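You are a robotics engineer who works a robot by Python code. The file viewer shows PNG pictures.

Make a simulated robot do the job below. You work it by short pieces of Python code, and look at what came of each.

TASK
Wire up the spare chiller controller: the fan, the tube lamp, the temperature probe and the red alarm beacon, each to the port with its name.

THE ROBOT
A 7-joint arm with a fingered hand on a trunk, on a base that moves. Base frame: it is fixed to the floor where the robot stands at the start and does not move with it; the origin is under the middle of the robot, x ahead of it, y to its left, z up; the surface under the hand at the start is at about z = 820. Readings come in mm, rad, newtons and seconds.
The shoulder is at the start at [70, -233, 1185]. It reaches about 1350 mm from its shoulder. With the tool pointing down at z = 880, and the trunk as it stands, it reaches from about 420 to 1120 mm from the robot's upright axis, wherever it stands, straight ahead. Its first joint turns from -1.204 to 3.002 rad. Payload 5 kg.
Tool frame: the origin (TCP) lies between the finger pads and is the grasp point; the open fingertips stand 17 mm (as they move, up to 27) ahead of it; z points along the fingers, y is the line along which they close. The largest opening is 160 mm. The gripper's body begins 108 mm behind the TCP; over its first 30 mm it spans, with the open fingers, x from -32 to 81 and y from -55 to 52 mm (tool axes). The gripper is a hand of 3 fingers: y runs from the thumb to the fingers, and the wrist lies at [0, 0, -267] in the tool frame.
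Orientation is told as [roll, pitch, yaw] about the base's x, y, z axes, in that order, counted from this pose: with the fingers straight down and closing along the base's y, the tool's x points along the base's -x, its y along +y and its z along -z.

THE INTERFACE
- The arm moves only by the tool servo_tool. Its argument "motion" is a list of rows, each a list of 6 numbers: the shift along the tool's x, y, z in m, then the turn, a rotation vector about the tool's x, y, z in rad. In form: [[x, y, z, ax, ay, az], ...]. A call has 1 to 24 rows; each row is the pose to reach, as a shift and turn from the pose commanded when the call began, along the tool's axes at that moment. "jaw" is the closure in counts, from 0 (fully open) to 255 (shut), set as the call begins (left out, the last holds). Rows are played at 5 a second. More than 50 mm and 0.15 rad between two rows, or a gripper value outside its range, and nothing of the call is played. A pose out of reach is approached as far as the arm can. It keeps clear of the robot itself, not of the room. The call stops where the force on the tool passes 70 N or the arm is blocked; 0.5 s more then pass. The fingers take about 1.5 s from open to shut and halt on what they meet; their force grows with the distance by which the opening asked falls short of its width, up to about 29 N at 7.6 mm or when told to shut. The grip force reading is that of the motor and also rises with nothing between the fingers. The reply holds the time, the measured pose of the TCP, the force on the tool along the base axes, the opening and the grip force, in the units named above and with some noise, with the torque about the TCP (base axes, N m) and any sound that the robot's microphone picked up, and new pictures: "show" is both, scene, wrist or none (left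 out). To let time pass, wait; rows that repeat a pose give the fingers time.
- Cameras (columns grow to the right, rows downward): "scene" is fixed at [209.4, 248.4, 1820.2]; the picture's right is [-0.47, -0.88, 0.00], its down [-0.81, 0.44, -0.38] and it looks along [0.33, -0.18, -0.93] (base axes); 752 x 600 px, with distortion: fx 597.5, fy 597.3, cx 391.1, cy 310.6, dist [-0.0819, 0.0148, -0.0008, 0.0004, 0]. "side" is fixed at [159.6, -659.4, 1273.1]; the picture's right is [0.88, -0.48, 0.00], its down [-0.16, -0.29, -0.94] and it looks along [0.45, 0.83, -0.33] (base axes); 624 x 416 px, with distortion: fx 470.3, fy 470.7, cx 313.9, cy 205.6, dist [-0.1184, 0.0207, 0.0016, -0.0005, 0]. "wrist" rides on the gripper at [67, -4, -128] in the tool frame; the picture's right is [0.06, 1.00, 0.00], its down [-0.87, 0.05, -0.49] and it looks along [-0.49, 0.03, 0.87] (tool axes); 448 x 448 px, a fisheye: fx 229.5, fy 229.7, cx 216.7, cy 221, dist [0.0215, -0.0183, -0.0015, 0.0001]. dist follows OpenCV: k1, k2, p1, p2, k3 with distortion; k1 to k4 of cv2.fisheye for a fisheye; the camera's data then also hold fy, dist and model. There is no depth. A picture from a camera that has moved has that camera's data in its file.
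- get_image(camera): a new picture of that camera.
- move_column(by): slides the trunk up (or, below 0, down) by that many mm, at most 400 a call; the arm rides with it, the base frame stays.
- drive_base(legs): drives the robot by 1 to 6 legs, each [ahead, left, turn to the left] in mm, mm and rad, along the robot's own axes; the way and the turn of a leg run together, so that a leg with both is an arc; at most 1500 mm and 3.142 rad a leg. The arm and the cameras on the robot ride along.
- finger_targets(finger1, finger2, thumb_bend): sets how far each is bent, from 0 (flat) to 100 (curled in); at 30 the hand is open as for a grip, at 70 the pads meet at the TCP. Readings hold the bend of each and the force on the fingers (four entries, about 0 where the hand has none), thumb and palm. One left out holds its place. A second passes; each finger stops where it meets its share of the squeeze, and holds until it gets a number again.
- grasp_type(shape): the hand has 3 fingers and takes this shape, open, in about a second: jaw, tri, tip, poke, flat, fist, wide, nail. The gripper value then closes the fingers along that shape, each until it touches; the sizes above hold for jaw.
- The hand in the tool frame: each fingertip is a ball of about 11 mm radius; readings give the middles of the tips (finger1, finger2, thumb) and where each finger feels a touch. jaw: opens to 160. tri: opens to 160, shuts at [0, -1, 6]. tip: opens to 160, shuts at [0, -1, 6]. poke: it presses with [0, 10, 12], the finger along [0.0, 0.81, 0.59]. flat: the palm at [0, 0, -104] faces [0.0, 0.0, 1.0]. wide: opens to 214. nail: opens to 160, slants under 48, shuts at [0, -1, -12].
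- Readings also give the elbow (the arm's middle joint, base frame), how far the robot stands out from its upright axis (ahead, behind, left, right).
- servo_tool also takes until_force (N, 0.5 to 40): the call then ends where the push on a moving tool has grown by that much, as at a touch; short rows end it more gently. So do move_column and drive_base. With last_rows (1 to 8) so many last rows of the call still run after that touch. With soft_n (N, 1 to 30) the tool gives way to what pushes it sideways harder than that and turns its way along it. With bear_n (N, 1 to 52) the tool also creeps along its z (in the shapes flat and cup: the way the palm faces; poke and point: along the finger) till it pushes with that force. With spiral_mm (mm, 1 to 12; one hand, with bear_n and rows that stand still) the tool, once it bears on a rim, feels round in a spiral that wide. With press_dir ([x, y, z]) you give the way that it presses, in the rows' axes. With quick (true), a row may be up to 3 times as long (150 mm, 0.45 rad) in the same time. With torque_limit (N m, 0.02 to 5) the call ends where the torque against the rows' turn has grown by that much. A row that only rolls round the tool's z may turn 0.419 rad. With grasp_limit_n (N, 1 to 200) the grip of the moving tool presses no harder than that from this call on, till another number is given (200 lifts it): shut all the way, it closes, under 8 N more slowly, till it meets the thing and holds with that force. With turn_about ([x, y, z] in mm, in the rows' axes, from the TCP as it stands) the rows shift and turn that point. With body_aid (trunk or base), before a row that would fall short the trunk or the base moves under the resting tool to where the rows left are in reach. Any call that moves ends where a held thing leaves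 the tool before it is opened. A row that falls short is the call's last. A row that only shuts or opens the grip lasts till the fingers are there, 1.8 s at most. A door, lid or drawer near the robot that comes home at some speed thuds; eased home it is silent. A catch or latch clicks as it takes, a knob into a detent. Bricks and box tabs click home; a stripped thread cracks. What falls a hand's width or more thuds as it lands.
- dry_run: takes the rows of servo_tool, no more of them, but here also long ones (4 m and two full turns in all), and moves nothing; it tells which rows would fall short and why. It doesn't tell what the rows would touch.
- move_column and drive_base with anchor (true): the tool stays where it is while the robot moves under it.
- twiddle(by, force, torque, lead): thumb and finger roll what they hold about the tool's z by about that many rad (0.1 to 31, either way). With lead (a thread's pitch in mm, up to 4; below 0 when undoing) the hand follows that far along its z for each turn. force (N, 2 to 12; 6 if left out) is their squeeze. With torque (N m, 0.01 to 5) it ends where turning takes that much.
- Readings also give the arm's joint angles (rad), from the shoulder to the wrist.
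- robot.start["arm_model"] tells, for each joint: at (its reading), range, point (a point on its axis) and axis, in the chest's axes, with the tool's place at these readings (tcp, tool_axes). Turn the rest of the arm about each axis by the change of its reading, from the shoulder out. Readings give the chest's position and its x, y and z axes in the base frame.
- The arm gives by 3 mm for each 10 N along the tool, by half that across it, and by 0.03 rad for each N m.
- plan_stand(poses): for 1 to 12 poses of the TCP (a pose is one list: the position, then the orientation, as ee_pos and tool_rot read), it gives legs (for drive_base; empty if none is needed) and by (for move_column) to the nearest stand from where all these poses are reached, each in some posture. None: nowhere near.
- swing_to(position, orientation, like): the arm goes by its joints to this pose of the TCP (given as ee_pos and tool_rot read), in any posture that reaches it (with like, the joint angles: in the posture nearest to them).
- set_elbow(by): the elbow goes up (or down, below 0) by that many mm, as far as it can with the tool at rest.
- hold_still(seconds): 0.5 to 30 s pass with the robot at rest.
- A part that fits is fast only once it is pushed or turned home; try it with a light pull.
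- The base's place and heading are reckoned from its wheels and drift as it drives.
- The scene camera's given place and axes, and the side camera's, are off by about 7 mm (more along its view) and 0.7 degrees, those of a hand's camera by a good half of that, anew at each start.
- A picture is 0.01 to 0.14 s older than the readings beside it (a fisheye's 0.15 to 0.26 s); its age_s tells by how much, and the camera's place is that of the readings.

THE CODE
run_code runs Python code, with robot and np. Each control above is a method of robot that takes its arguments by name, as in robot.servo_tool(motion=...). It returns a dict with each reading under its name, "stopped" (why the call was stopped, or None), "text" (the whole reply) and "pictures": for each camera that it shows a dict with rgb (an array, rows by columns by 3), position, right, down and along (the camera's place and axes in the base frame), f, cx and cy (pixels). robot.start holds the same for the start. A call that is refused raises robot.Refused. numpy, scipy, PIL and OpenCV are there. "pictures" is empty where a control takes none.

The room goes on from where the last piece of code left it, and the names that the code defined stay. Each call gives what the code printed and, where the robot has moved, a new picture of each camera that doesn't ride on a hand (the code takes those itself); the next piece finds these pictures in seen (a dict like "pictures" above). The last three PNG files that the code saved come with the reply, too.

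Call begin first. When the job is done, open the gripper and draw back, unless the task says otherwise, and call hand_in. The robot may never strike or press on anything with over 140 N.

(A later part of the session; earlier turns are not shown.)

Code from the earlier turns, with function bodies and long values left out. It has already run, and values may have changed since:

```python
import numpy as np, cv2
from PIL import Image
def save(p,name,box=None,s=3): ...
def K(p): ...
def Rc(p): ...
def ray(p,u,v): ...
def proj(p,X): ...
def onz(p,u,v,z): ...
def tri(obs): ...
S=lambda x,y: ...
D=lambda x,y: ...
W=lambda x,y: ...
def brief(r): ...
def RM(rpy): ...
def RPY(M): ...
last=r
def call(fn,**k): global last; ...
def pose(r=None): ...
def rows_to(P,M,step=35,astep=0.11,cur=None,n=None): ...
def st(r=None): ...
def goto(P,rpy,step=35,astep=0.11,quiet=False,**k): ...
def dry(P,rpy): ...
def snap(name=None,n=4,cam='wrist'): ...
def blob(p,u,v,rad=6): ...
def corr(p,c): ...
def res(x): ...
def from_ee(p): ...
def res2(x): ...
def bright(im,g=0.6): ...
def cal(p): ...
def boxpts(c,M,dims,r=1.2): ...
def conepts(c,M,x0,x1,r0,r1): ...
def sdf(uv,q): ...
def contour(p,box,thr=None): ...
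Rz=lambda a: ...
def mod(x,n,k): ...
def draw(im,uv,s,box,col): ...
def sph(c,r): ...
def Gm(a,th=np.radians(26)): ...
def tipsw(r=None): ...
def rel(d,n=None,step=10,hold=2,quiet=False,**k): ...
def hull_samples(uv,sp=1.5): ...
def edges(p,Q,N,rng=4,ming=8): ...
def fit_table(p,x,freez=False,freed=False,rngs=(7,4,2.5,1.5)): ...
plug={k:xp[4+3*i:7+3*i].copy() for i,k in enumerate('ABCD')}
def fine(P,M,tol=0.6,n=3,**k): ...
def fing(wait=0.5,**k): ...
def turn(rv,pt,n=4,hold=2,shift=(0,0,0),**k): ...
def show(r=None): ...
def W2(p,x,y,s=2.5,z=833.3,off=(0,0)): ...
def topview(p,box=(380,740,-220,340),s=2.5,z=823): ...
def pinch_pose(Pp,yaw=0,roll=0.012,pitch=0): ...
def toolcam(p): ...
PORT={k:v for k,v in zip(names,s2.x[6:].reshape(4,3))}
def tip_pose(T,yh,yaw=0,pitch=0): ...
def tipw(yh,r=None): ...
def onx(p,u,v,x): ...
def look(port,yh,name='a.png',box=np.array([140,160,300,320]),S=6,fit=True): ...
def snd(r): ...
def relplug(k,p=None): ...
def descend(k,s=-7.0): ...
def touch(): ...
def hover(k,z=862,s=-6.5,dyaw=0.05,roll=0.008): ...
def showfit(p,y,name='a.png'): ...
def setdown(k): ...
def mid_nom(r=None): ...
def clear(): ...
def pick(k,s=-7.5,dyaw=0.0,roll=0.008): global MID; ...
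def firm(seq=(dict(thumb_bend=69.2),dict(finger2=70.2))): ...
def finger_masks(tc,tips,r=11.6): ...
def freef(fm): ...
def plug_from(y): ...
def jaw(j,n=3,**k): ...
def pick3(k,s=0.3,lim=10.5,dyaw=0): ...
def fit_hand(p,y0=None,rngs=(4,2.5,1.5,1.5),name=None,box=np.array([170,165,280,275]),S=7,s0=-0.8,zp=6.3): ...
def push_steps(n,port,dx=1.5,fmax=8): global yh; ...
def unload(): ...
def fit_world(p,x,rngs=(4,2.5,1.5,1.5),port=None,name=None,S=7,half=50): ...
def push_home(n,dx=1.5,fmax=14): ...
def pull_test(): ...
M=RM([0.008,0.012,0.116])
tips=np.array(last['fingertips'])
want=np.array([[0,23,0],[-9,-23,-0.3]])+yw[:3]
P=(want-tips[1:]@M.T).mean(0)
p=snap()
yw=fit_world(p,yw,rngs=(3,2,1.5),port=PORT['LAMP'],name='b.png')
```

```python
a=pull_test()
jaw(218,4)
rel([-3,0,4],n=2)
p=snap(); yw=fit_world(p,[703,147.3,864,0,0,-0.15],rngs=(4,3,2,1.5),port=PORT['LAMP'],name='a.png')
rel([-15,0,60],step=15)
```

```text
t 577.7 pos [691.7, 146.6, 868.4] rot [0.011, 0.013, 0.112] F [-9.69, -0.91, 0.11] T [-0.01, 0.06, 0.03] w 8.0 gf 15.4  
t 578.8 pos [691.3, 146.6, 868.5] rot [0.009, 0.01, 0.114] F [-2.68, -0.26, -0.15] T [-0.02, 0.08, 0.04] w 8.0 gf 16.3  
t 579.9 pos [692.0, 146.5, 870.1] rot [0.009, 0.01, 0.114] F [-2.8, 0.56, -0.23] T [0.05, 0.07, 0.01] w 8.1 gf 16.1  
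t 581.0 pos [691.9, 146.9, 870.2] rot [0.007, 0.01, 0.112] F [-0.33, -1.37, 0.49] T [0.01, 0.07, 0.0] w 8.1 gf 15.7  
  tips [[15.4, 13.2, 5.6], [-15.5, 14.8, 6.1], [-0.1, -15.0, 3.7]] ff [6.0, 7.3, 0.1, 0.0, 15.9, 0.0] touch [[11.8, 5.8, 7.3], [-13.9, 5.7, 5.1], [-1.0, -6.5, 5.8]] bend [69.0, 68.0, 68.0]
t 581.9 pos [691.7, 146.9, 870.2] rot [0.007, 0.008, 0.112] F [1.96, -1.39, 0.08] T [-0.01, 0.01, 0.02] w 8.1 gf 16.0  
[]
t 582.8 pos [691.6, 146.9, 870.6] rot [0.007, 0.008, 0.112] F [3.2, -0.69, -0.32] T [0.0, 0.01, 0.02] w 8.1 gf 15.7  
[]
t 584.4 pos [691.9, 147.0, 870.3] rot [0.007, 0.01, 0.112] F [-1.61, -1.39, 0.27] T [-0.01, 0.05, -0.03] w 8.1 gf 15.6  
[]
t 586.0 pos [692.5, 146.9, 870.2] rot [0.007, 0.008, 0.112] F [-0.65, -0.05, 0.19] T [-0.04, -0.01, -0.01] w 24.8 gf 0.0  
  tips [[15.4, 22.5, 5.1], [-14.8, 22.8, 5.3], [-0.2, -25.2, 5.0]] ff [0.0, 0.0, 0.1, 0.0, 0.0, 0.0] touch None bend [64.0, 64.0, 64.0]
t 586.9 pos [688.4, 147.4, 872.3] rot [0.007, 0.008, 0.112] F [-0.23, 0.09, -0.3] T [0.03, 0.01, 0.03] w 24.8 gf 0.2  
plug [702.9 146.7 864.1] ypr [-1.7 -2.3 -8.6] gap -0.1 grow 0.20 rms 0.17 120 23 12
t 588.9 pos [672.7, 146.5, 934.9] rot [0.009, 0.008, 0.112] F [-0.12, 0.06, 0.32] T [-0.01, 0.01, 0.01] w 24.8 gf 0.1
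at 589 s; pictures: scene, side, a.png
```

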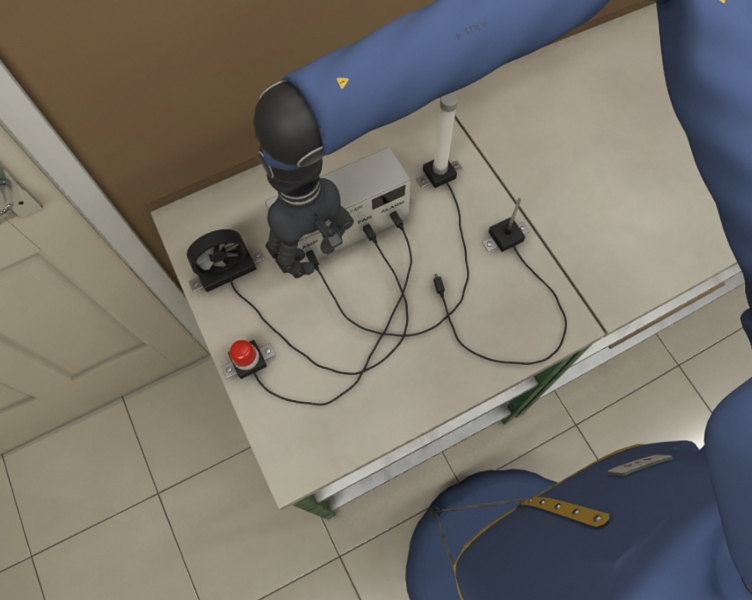

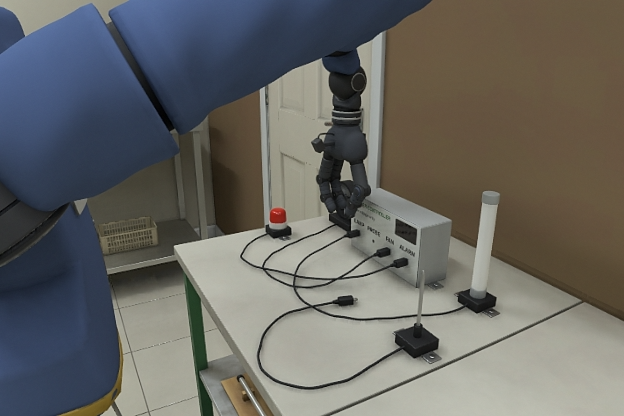

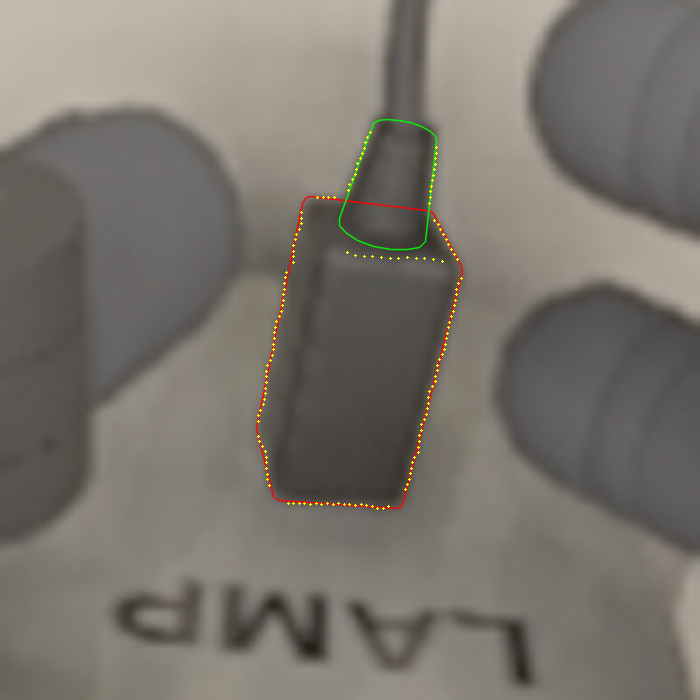

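```python
jaw(221,2)
goto(*pinch_pose([620,100,935],-0.05,-0.014),until_force=5)
x,y,yaw=plug['D']
goto(*pinch_pose([x,y,915],yaw,-0.014),until_force=5)
p=snap(); save(p,'a.png',None,2)
tv=topview(cal(p),(440,640,-130,90),4.5,823); print(type(tv))
try:
    Image.fromarray(tv).save('b.png')
except Exception as e: print(e)
print(fit_table(p,plug['D']))
```

```text
t 589.8 pos [675.0, 147.5, 934.8] rot [0.007, 0.008, 0.112] F [-0.24, -0.19, 0.01] T [0.01, -0.05, -0.01] w 19.8 gf 0.1  
  tips [[14.9, 20.4, 6.0], [-15.1, 21.5, 5.9], [0.1, -22.3, 4.7]] ff [0.1, 0.0, 0.1, 0.0, 0.1, 0.1] touch None bend [65.0, 65.0, 65.0]
t 593.8 pos [608.2, 99.3, 940.4] rot [-0.02, -0.011, 0.111] F [-0.26, -0.14, 0.1] T [-0.01, -0.01, 0.02] w 20.7 gf 0.1  
t 600.3 pos [560.9, -39.2, 919.8] rot [-0.008, -0.017, 0.042] F [-0.23, -0.14, 0.05] T [-0.01, -0.03, 0.01] w 20.7 gf 0.0  
<class 'numpy.ndarray'>
(array([567.851, -35.403,  -0.249, 826.7  ,  27.   ,  13.2  ,  13.2  ]), np.float64(0.09536984411436297), 39)
at 601 s; pictures: scene, side, a.png, b.png
```

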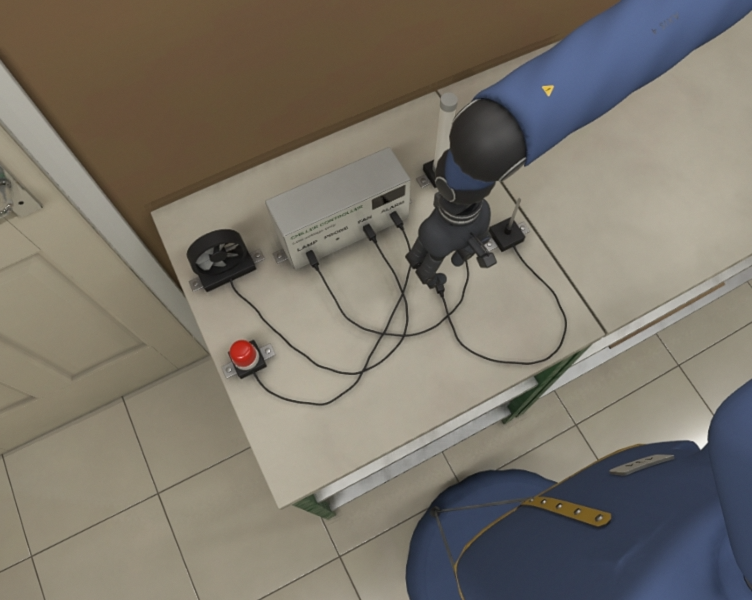

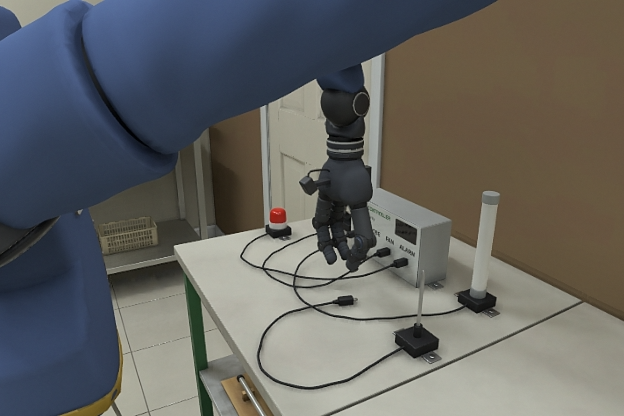

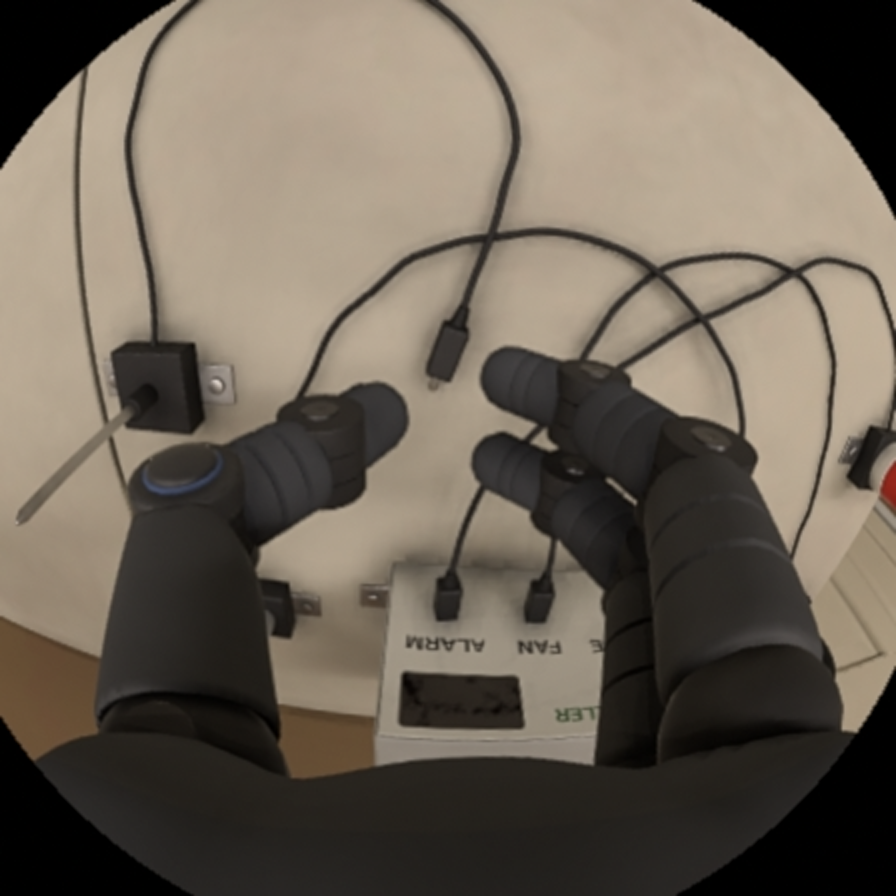

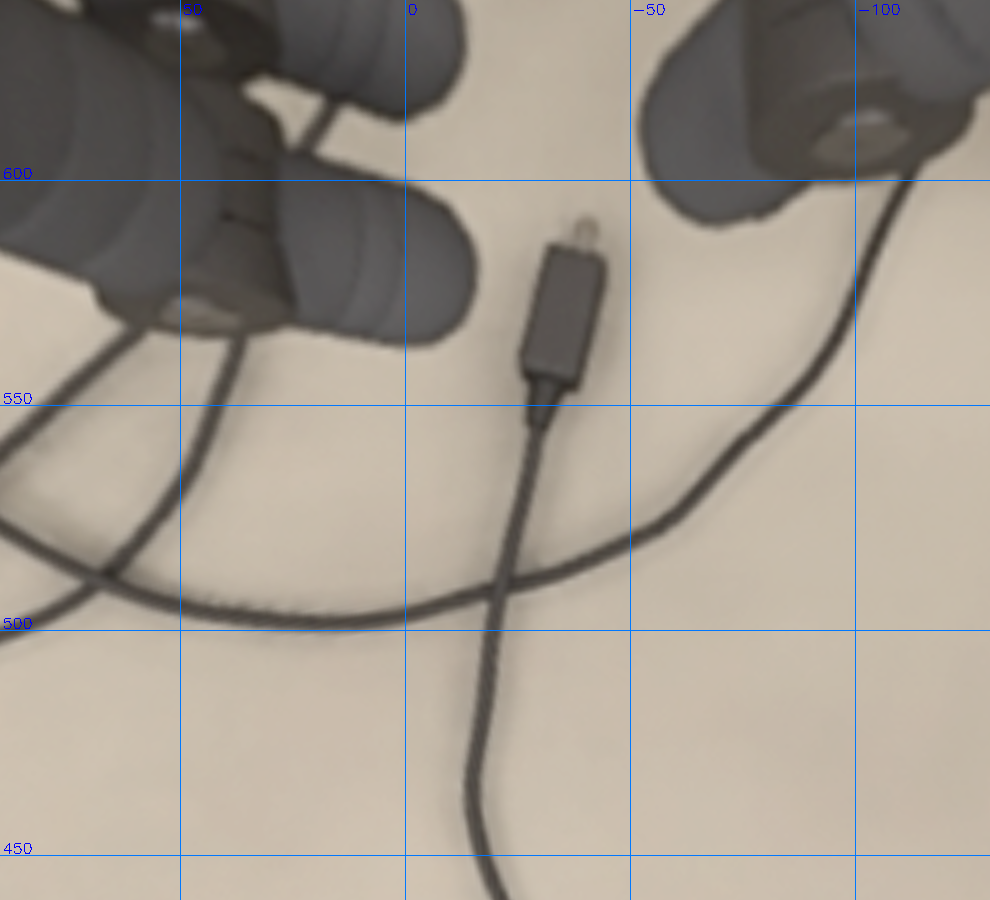

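```python
plug['D']=np.array([567.85,-35.4,-0.249])
goto(*pinch_pose([567.85,-35.4,880],-0.249,-0.014),until_force=5)
p=hover('D',z=856,s=0.3,dyaw=0,roll=-0.014)
p=hover('D',z=847,s=0.3,dyaw=0,roll=-0.014)
p=descend('D',s=0.3)
showfit(p,fit_table(p,plug['D'])[0],'a.png')
```

```text
t 603.0 pos [561.7, -32.1, 884.5] rot [-0.02, -0.019, -0.096] F [0.56, 0.11, -0.22] T [0.02, -0.01, 0.0] w 20.7 gf 0.1  
t 603.9 pos [558.3, -37.3, 861.4] rot [-0.016, -0.011, -0.095] F [0.47, 0.13, -0.43] T [0.0, -0.01, -0.01] w 20.7 gf 0.0  
(array([567.222, -36.986,  -0.255, 826.7  ,  27.   ,  13.2  ,  13.2  ]), np.float64(0.14536008675766734), 51)
t 605.2 pos [560.5, -34.7, 853.7] rot [-0.02, -0.018, -0.095] F [0.37, 0.19, 0.21] T [0.01, -0.01, -0.03] w 20.7 gf 0.1  
(array([568.186, -35.619,  -0.254, 826.7  ,  27.   ,  13.2  ,  13.2  ]), np.float64(0.20079834300615426), 52)
t 606.8 pos [560.6, -35.2, 846.4] rot [-0.02, -0.016, -0.095] F [0.09, -0.26, -0.13] T [0.04, 0.01, -0.03] w 20.7 gf 0.0  
fit [568.173 -36.814  -0.257] rms 0.27 54 mid in plug [ -0.071  -0.227 840.938]
at 607 s; pictures: scene, side, a.png
```

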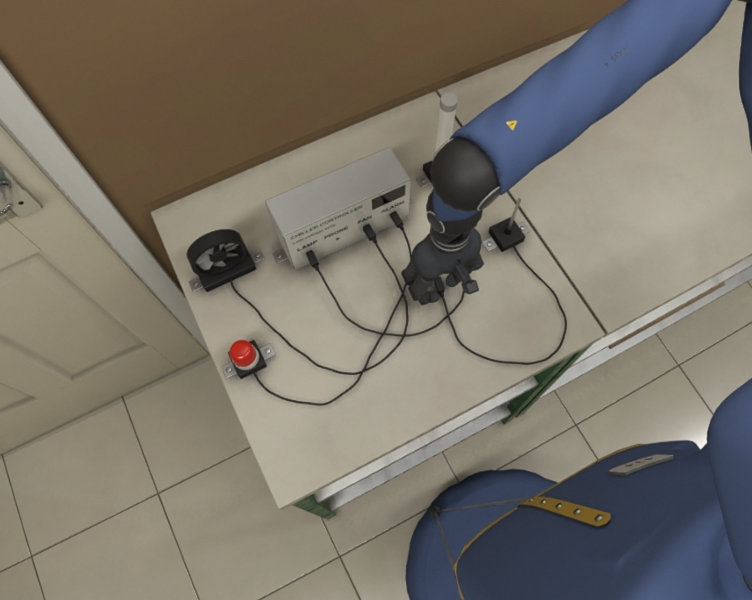

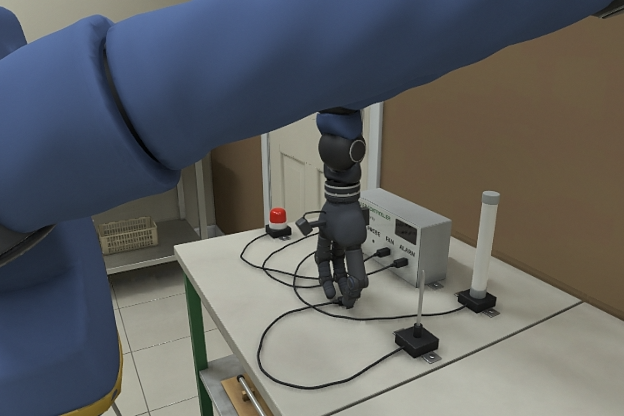

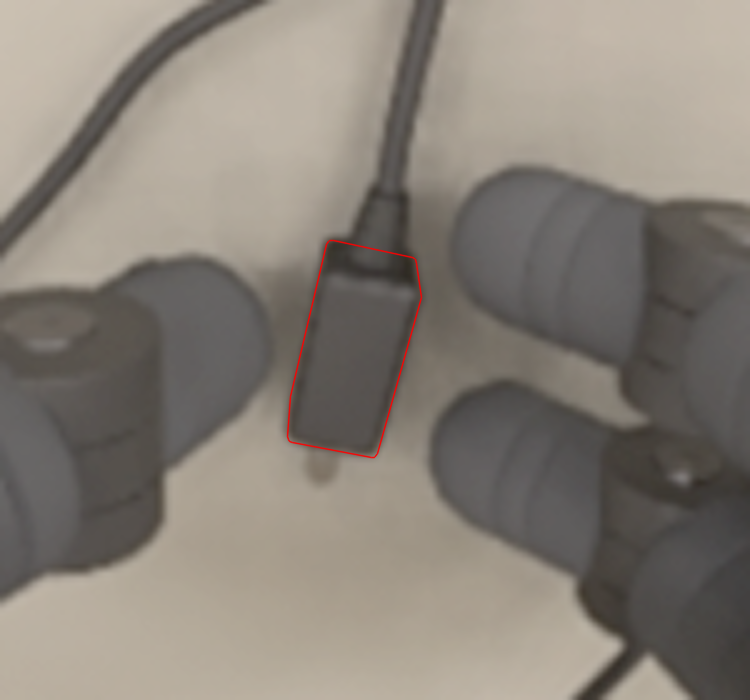

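```python
touch()
p=snap(); f=fit_table(p,plug['D'],rngs=(3,2,1.5)); plug['D']=f[0][:3]; print(f,relplug('D'))
jaw(255,8,grasp_limit_n=7); jaw(255,6,grasp_limit_n=9.5)
rel([0,0,7],n=4); show()
p=snap(); yh,_=fit_hand(p,name='b.png')
```

```text
t 609.8 pos [560.6, -34.6, 838.9] rot [-0.017, -0.016, -0.096] F [0.4, 0.0, 0.7] T [0.02, -0.01, -0.01] w 20.8 gf 0.2 STOP stopped in row 10: the force on the tool changed by as much as was asked; the commanded pose now lies on the row's line, as far along as the tool got
t 610.3 pos [560.6, -34.6, 838.9] rot [-0.017, -0.016, -0.096] F [-0.42, 0.32, 0.65] T [0.04, 0.01, 0.01] w 20.8 gf 0.1  
  tips [[14.6, 20.7, 5.6], [-15.1, 21.5, 5.9], [0.1, -22.3, 4.7]] ff [0.7, 0.1, 0.1, 0.0, 0.0, 0.1] touch [[21.5, 19.0, 18.7], None, None] bend [65.0, 65.0, 65.0]
[[548.1, -12.7, 832.7], [577.8, -14.8, 832.9], [558.4, -56.9, 834.6]]
(array([566.9  , -36.149,  -0.254, 826.7  ,  27.   ,  13.2  ,  13.2  ]), np.float64(0.23992148221473306), 55) [  1.178   0.03  833.538]
t 613.0 pos [560.6, -34.6, 838.9] rot [-0.017, -0.016, -0.096] F [0.18, 0.01, 0.91] T [0.0, 0.0, 0.04] w 7.2 gf 6.8  
  tips [[15.0, 13.7, 6.4], [-14.9, 14.9, 7.1], [0.0, -15.1, 4.3]] ff [2.8, 3.4, 0.0, 0.0, 6.5, 0.1] touch [[13.9, 7.8, 10.0], [-14.5, 7.6, 6.6], [-1.0, -6.2, 5.6]] bend [68.0, 67.0, 68.0]
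t 614.2 pos [560.6, -34.6, 838.7] rot [-0.017, -0.016, -0.096] F [0.25, -0.02, 0.3] T [-0.01, 0.0, 0.03] w 7.9 gf 9.3  
  tips [[15.0, 13.7, 6.4], [-14.9, 14.9, 7.1], [-0.3, -14.7, 4.5]] ff [3.6, 5.1, 0.0, 0.0, 9.2, 0.1] touch [[14.1, 6.9, 9.5], [-14.5, 7.4, 6.7], [-1.1, -5.6, 5.6]] bend [68.0, 68.0, 68.0]
t 615.7 pos [561.7, -34.5, 845.6] rot [-0.017, -0.016, -0.096] F [0.51, 0.22, -0.02] T [-0.05, 0.0, 0.01] w 7.9 gf 9.6  
  tips [[15.0, 13.7, 6.4], [-14.9, 14.9, 7.1], [-0.3, -14.7, 4.5]] ff [3.6, 5.1, 0.1, 0.0, 9.2, 0.0] touch [[13.1, 6.9, 8.6], [-14.2, 6.9, 5.6], [-1.7, -4.5, 4.5]] bend [68.0, 68.0, 68.0]
inhand ypr deg [ 1.8  0.1 -4.5] pinch in plug [ 1.  -0.2  6.3] f2 in plug [ 6.4 15.5  6.3] tip(tool) [-28.3  -2.8  12.5] grow 0.42 rms 0.15 40 12 10
at 617 s; pictures: scene, side, b.png
```

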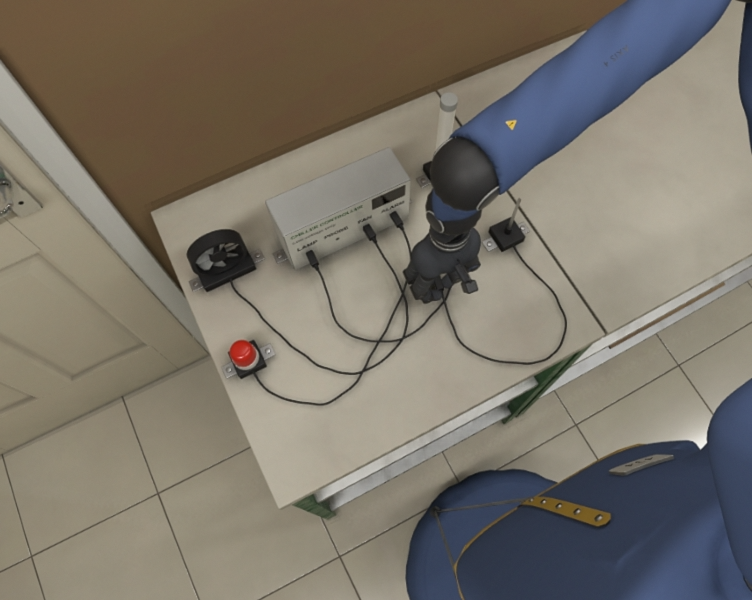

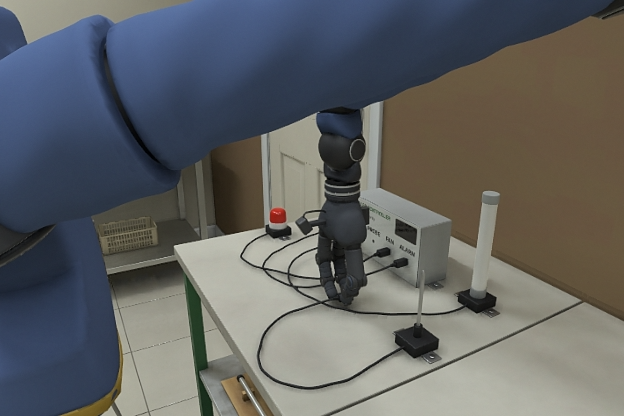

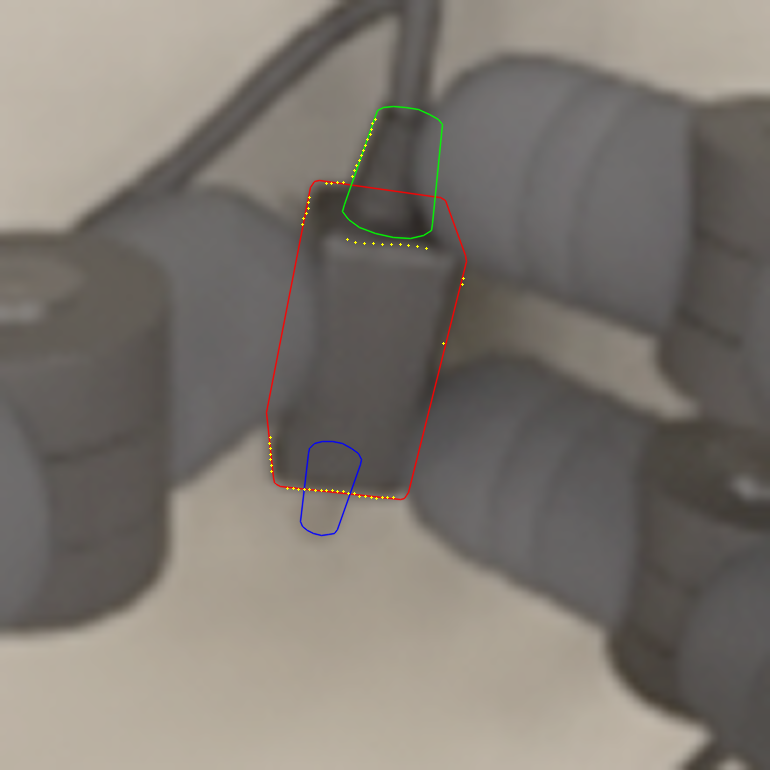

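```python
rel([0,0,20],n=6,until_force=3); rel([0,0,25],n=6,until_force=3); show()
p=snap(); yh,_=fit_hand(p,yh,name='b.png'); save(p,'a.png',None,2)
```

```text
t 622.4 pos [561.0, -35.0, 866.6] rot [-0.016, -0.019, -0.096] F [-0.4, 0.4, -0.16] T [-0.03, 0.0, -0.01] w 7.9 gf 8.9  
t 624.4 pos [561.1, -34.2, 891.2] rot [-0.017, -0.017, -0.094] F [0.52, 0.28, -0.54] T [-0.01, 0.02, 0.0] w 7.9 gf 9.6  
  tips [[15.7, 14.3, 5.4], [-14.9, 14.9, 7.1], [-0.3, -14.7, 4.5]] ff [3.5, 5.1, 0.0, 0.1, 8.9, 0.1] touch [[12.7, 7.0, 9.0], [-14.6, 7.6, 6.1], [-1.3, -5.1, 4.8]] bend [68.0, 68.0, 68.0]
inhand ypr deg [ 1.4 -0.7 -4.2] pinch in plug [0.9 0.  6.3] f2 in plug [ 6.2 15.7  6.1] tip(tool) [-28.4  -3.1  12.2] grow 0.32 rms 0.16 49 12 12
at 625 s; pictures: scene, side, b.png, a.png
```

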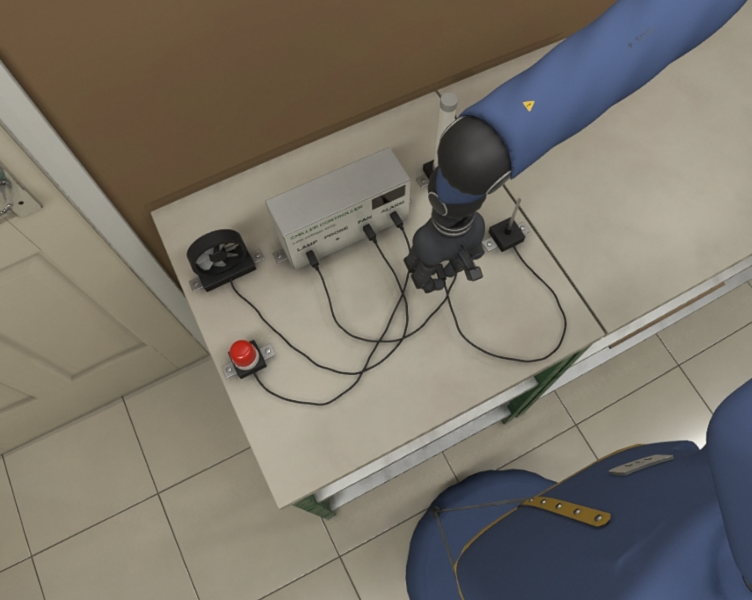

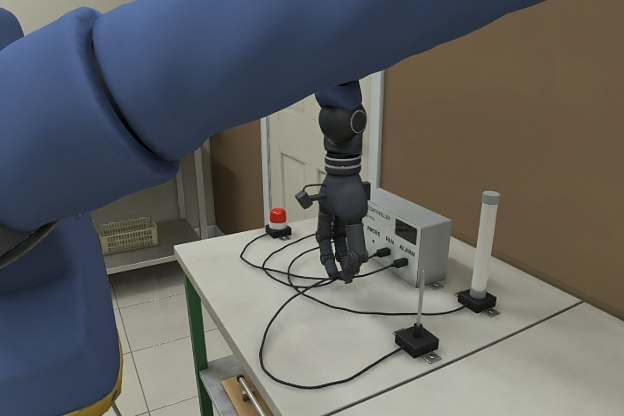

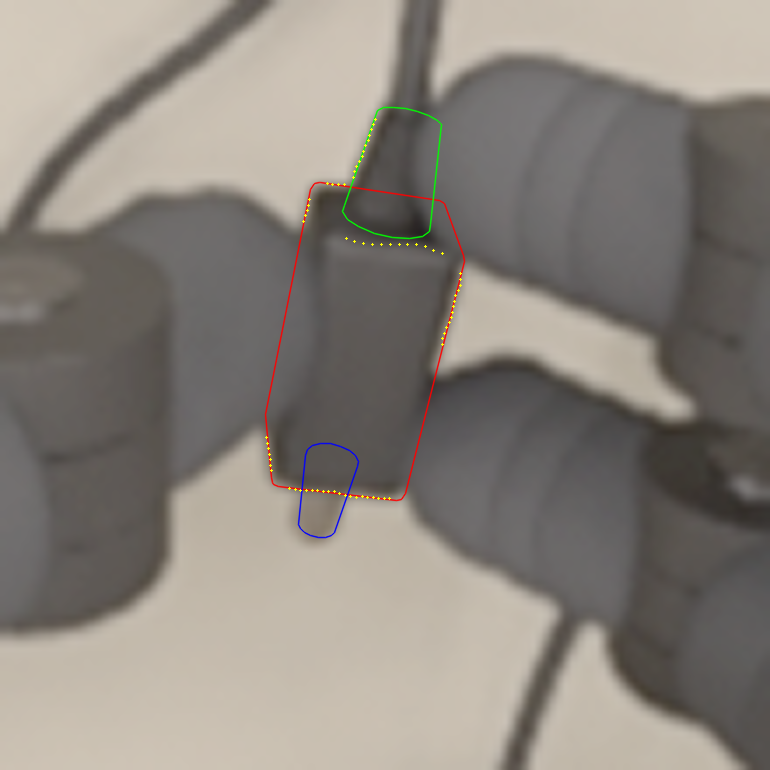

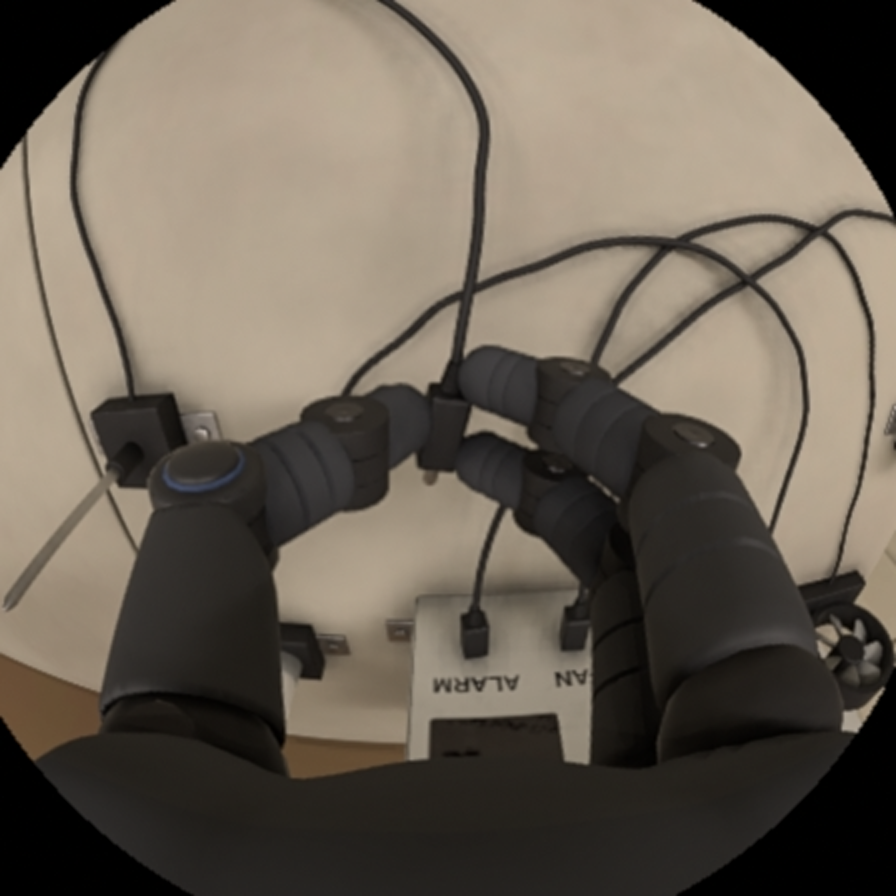

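```python
PORT['PROBE']=np.array([717.3,91.0,865.2])
goto(*tip_pose([620,10,900],yh,yaw=-0.12),step=12,astep=0.05,until_force=3); show()
goto(*tip_pose([680,88,895],yh),step=12,astep=0.05,until_force=3); show()
p=snap(); yh,_=fit_hand(p,yh,name='b.png')
goto(*tip_pose(PORT['PROBE']-[22,0,0],yh),step=6,astep=0.05,until_force=3); show()
yh,H,p=look('PROBE',yh)
```

```text
t 627.9 pos [591.3, 13.0, 912.1] rot [-0.006, -0.004, 0.013] F [0.23, 0.16, 0.05] T [0.0, 0.04, 0.0] w 8.0 gf 9.2  
  tips [[15.7, 14.3, 5.4], [-14.9, 14.9, 7.1], [-0.3, -14.7, 4.5]] ff [3.5, 5.2, 0.0, 0.0, 9.1, 0.0] touch [[13.4, 7.2, 8.7], [-14.5, 6.5, 5.8], [-0.9, -5.0, 4.4]] bend [68.0, 68.0, 68.0]
t 632.7 pos [650.4, 87.7, 907.2] rot [0.001, 0.0, 0.13] F [0.35, 0.08, -0.19] T [0.0, -0.01, 0.0] w 8.0 gf 9.3  
  tips [[15.7, 14.3, 5.4], [-14.9, 14.9, 7.1], [-0.3, -14.7, 4.5]] ff [3.5, 5.1, 0.0, 0.1, 9.0, 0.0] touch [[12.7, 7.0, 9.5], [-13.9, 6.3, 5.5], [-0.7, -4.5, 4.1]] bend [68.0, 68.0, 68.0]
inhand ypr deg [ 1.5 -0.8 -3.9] pinch in plug [0.9 0.  6.3] f2 in plug [ 6.2 15.7  6.1] tip(tool) [-28.4  -3.1  12.2] grow 0.28 rms 0.16 48 12 12
t 635.5 pos [667.0, 89.5, 878.4] rot [-0.001, -0.004, 0.132] F [0.0, -0.05, -0.33] T [0.03, 0.03, 0.0] w 8.0 gf 9.8  
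  tips [[15.7, 14.3, 5.4], [-14.9, 14.9, 7.1], [-0.3, -14.7, 4.5]] ff [3.5, 5.2, 0.1, 0.0, 9.0, 0.1] touch [[12.6, 7.4, 9.1], [-14.0, 6.7, 6.4], [-1.2, -4.8, 4.7]] bend [68.0, 68.0, 68.0]
inhand ypr deg [ 1.9 -0.6 -3.4] pinch in plug [ 0.9 -0.   6.3] f2 in plug [ 6.4 15.6  5.9] tip(tool) [-28.4  -2.8  12.2] grow 0.32 rms 0.18 48 12 12
tip [695.5  90.4 866.2] axis [ 1.     0.009 -0.003]
   PROBE seen [717.3  89.9 865.4] d [ 0.  -1.1  0.2]
at 636 s; pictures: scene, side, b.png, a.png
```

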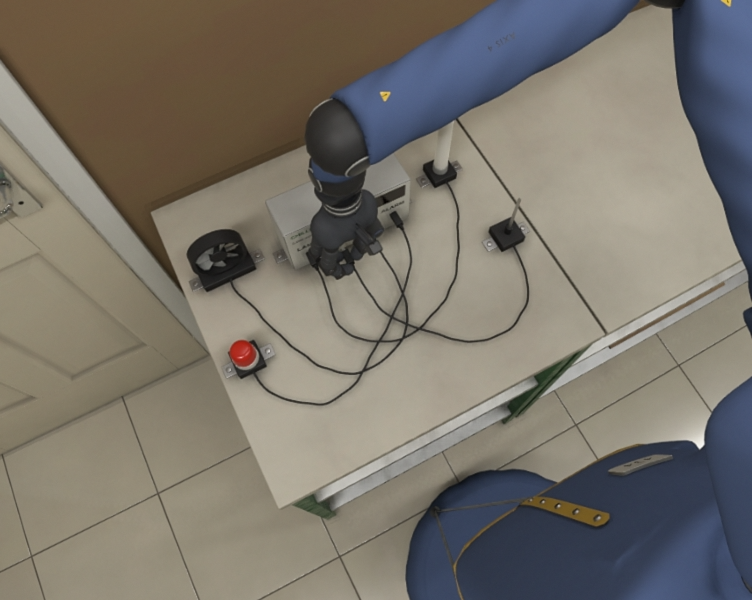

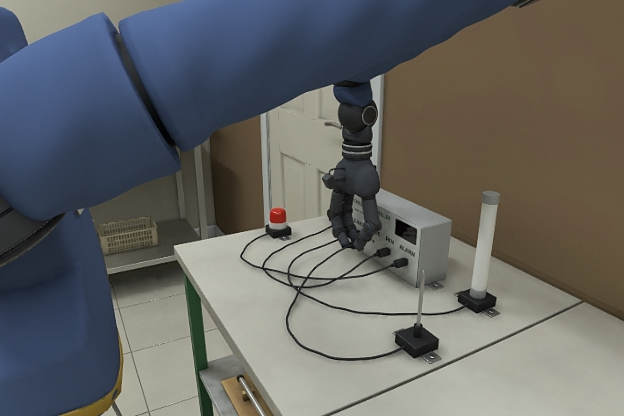

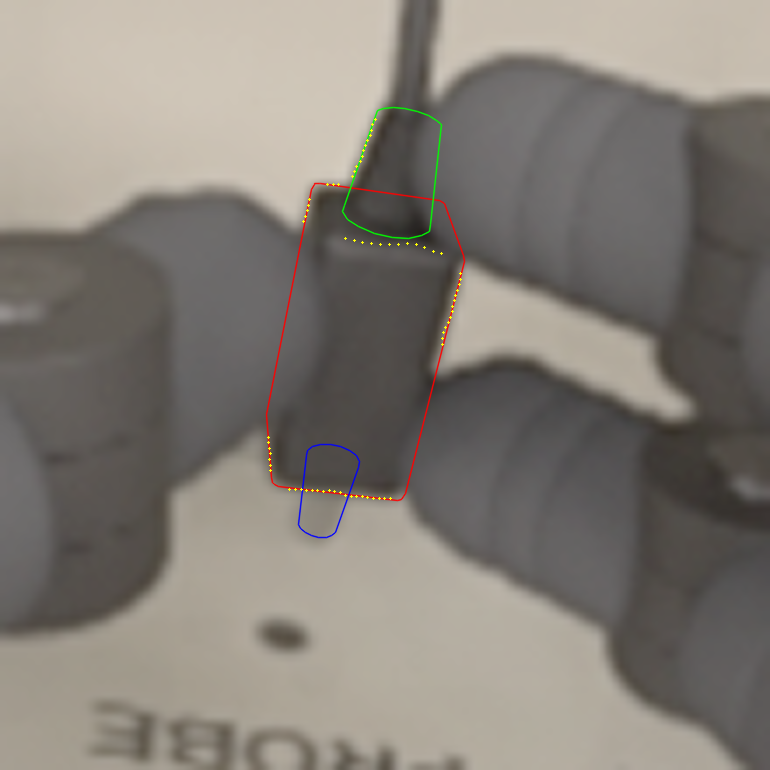

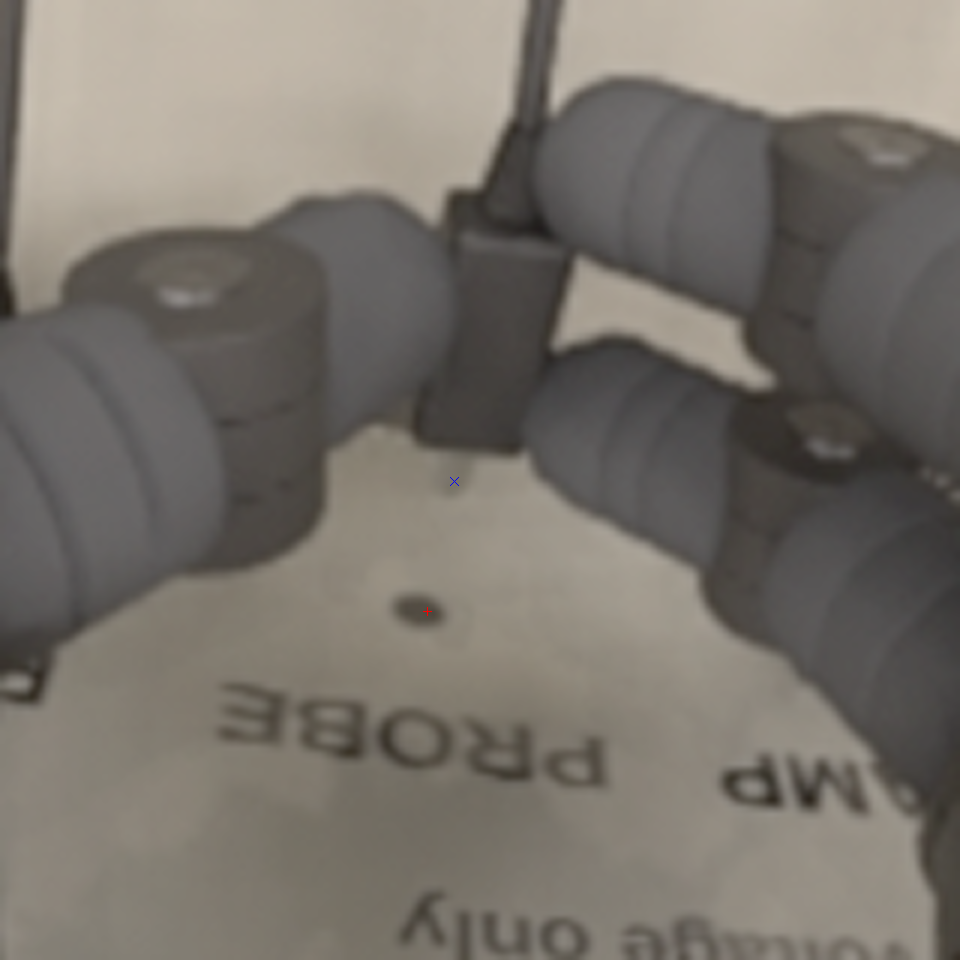

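```python
PORT['PROBE']=np.array([717.0,90.2,865.2])
T,ax=tipw(yh)
rel(PORT['PROBE']-[5.5,0,0]-T,step=3,until_force=2.5)
yh,H,p=look('PROBE',yh,box=np.array([165,185,265,285]),S=9)
pc=cal(p); q=proj(pc,PORT['PROBE']); b=blob(p,*q,5); print(q,b,onx(pc,*b,717.0))
```

```text
t 637.7 pos [684.3, 90.0, 877.7] rot [-0.001, -0.004, 0.132] F [-0.3, -0.13, 0.28] T [0.03, 0.01, -0.02] w 8.0 gf 9.6  
inhand ypr deg [ 1.8 -0.8 -3.7] pinch in plug [ 0.9 -0.   6.3] f2 in plug [ 6.3 15.6  6. ] tip(tool) [-28.5  -2.9  12.2] grow 0.34 rms 0.17 49 12 12
tip [712.9  90.9 865.6] axis [1.    0.006 0.   ]
[213.196 243.785] [213.102 244.63 ] [717.     90.13  866.294]
at 638 s; pictures: scene, side, a.png
```

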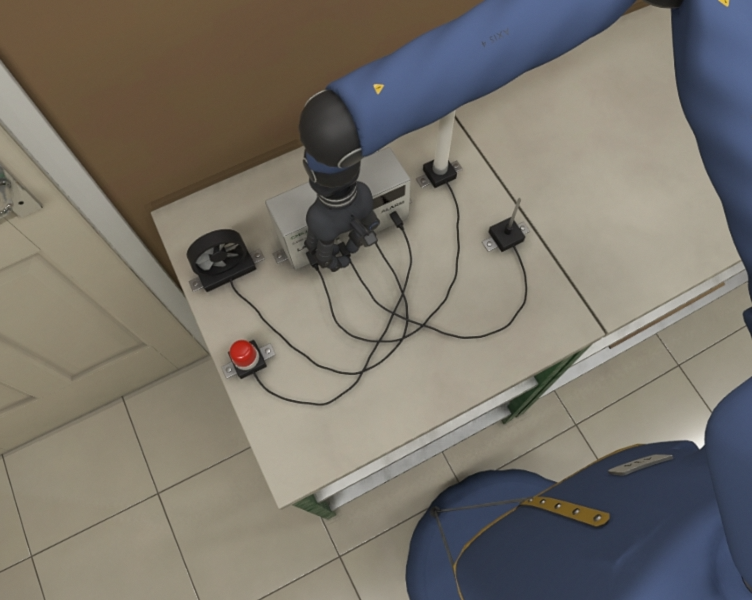

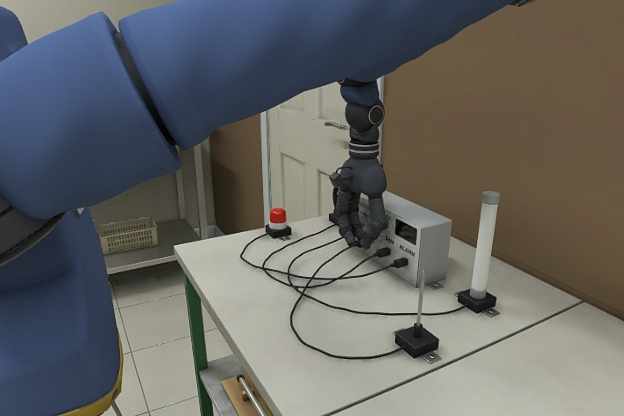

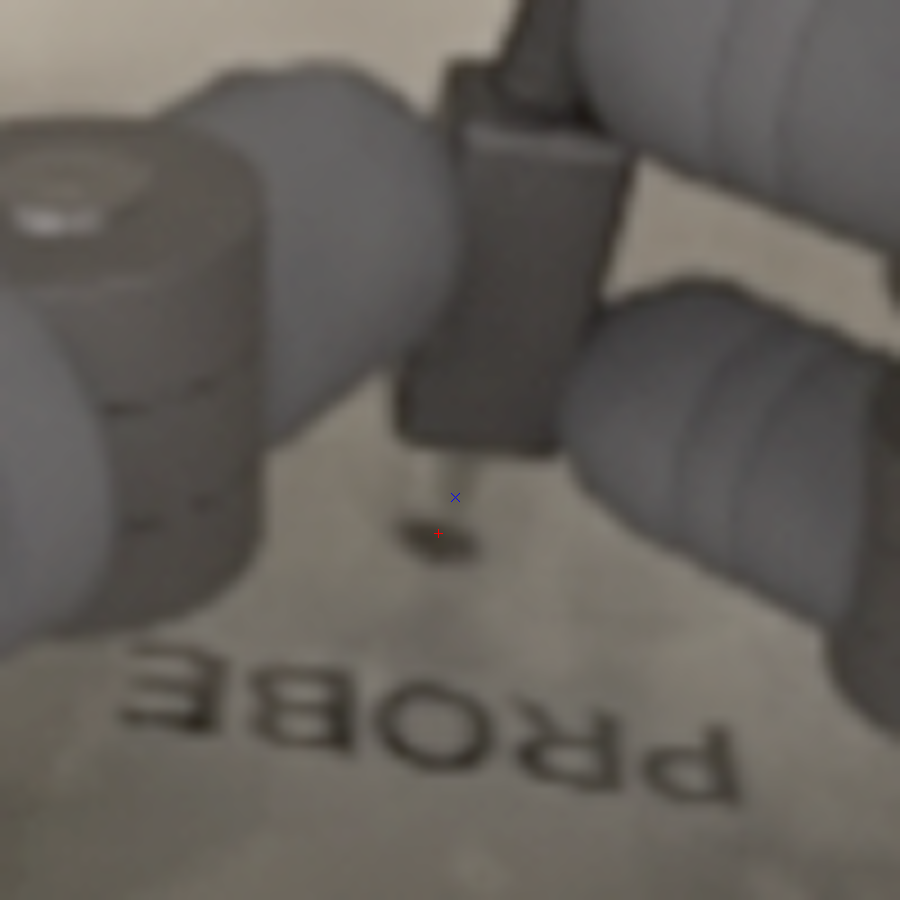

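```python
rel([1.0,-0.7,0],n=2,until_force=2.5)
r=rel([5,0,0],n=10,hold=0,until_force=2.5); show()
p=snap(); st(); yh,im=fit_hand(p,yh,rngs=(2.5,1.5,1.5),name='b.png'); T,ax=tipw(yh); print(T,ax)
im=cv2.resize(bright(p['rgb'],.6)[215:265,185:235],None,fx=14,fy=14,interpolation=cv2.INTER_CUBIC).astype(float)
im=np.clip((im-40)*2,0,255).astype(np.uint8); Image.fromarray(im).save('a.png')
```

```text
t 639.2 pos [682.9, 89.5, 875.6] rot [-0.001, -0.004, 0.132] F [0.58, -0.07, -0.51] T [0.01, -0.04, -0.01] w 8.0 gf 9.4  
t 641.6 pos [688.6, 88.9, 877.3] rot [-0.001, -0.004, 0.134] F [-1.0, 1.3, 0.2] T [0.0, 0.03, 0.05] w 8.1 gf 9.5  
  tips [[15.7, 14.3, 5.4], [-14.9, 14.9, 7.1], [-0.4, -14.2, 4.2]] ff [4.1, 5.6, 0.1, 0.1, 7.8, 0.1] touch [[12.0, 7.7, 8.3], [-14.4, 8.3, 5.4], [-0.6, -5.8, 5.6]] bend [68.0, 68.0, 68.0]
t 642.1 pos [688.7, 88.8, 877.3] rot [-0.001, -0.004, 0.134] F [-1.76, 1.24, 0.15] T [0.01, 0.04, 0.02] w 8.1 gf 9.4  
inhand ypr deg [ 3.4  0.2 -3.4] pinch in plug [ 1.1 -0.2  6.3] f2 in plug [ 6.9 15.   5.8] tip(tool) [-28.3  -1.8  12.4] grow 0.40 rms 0.17 50 12 12
[717.079  90.759 865.053] [ 0.999  0.037 -0.016]
at 642 s; pictures: scene, side, b.png, a.png
```

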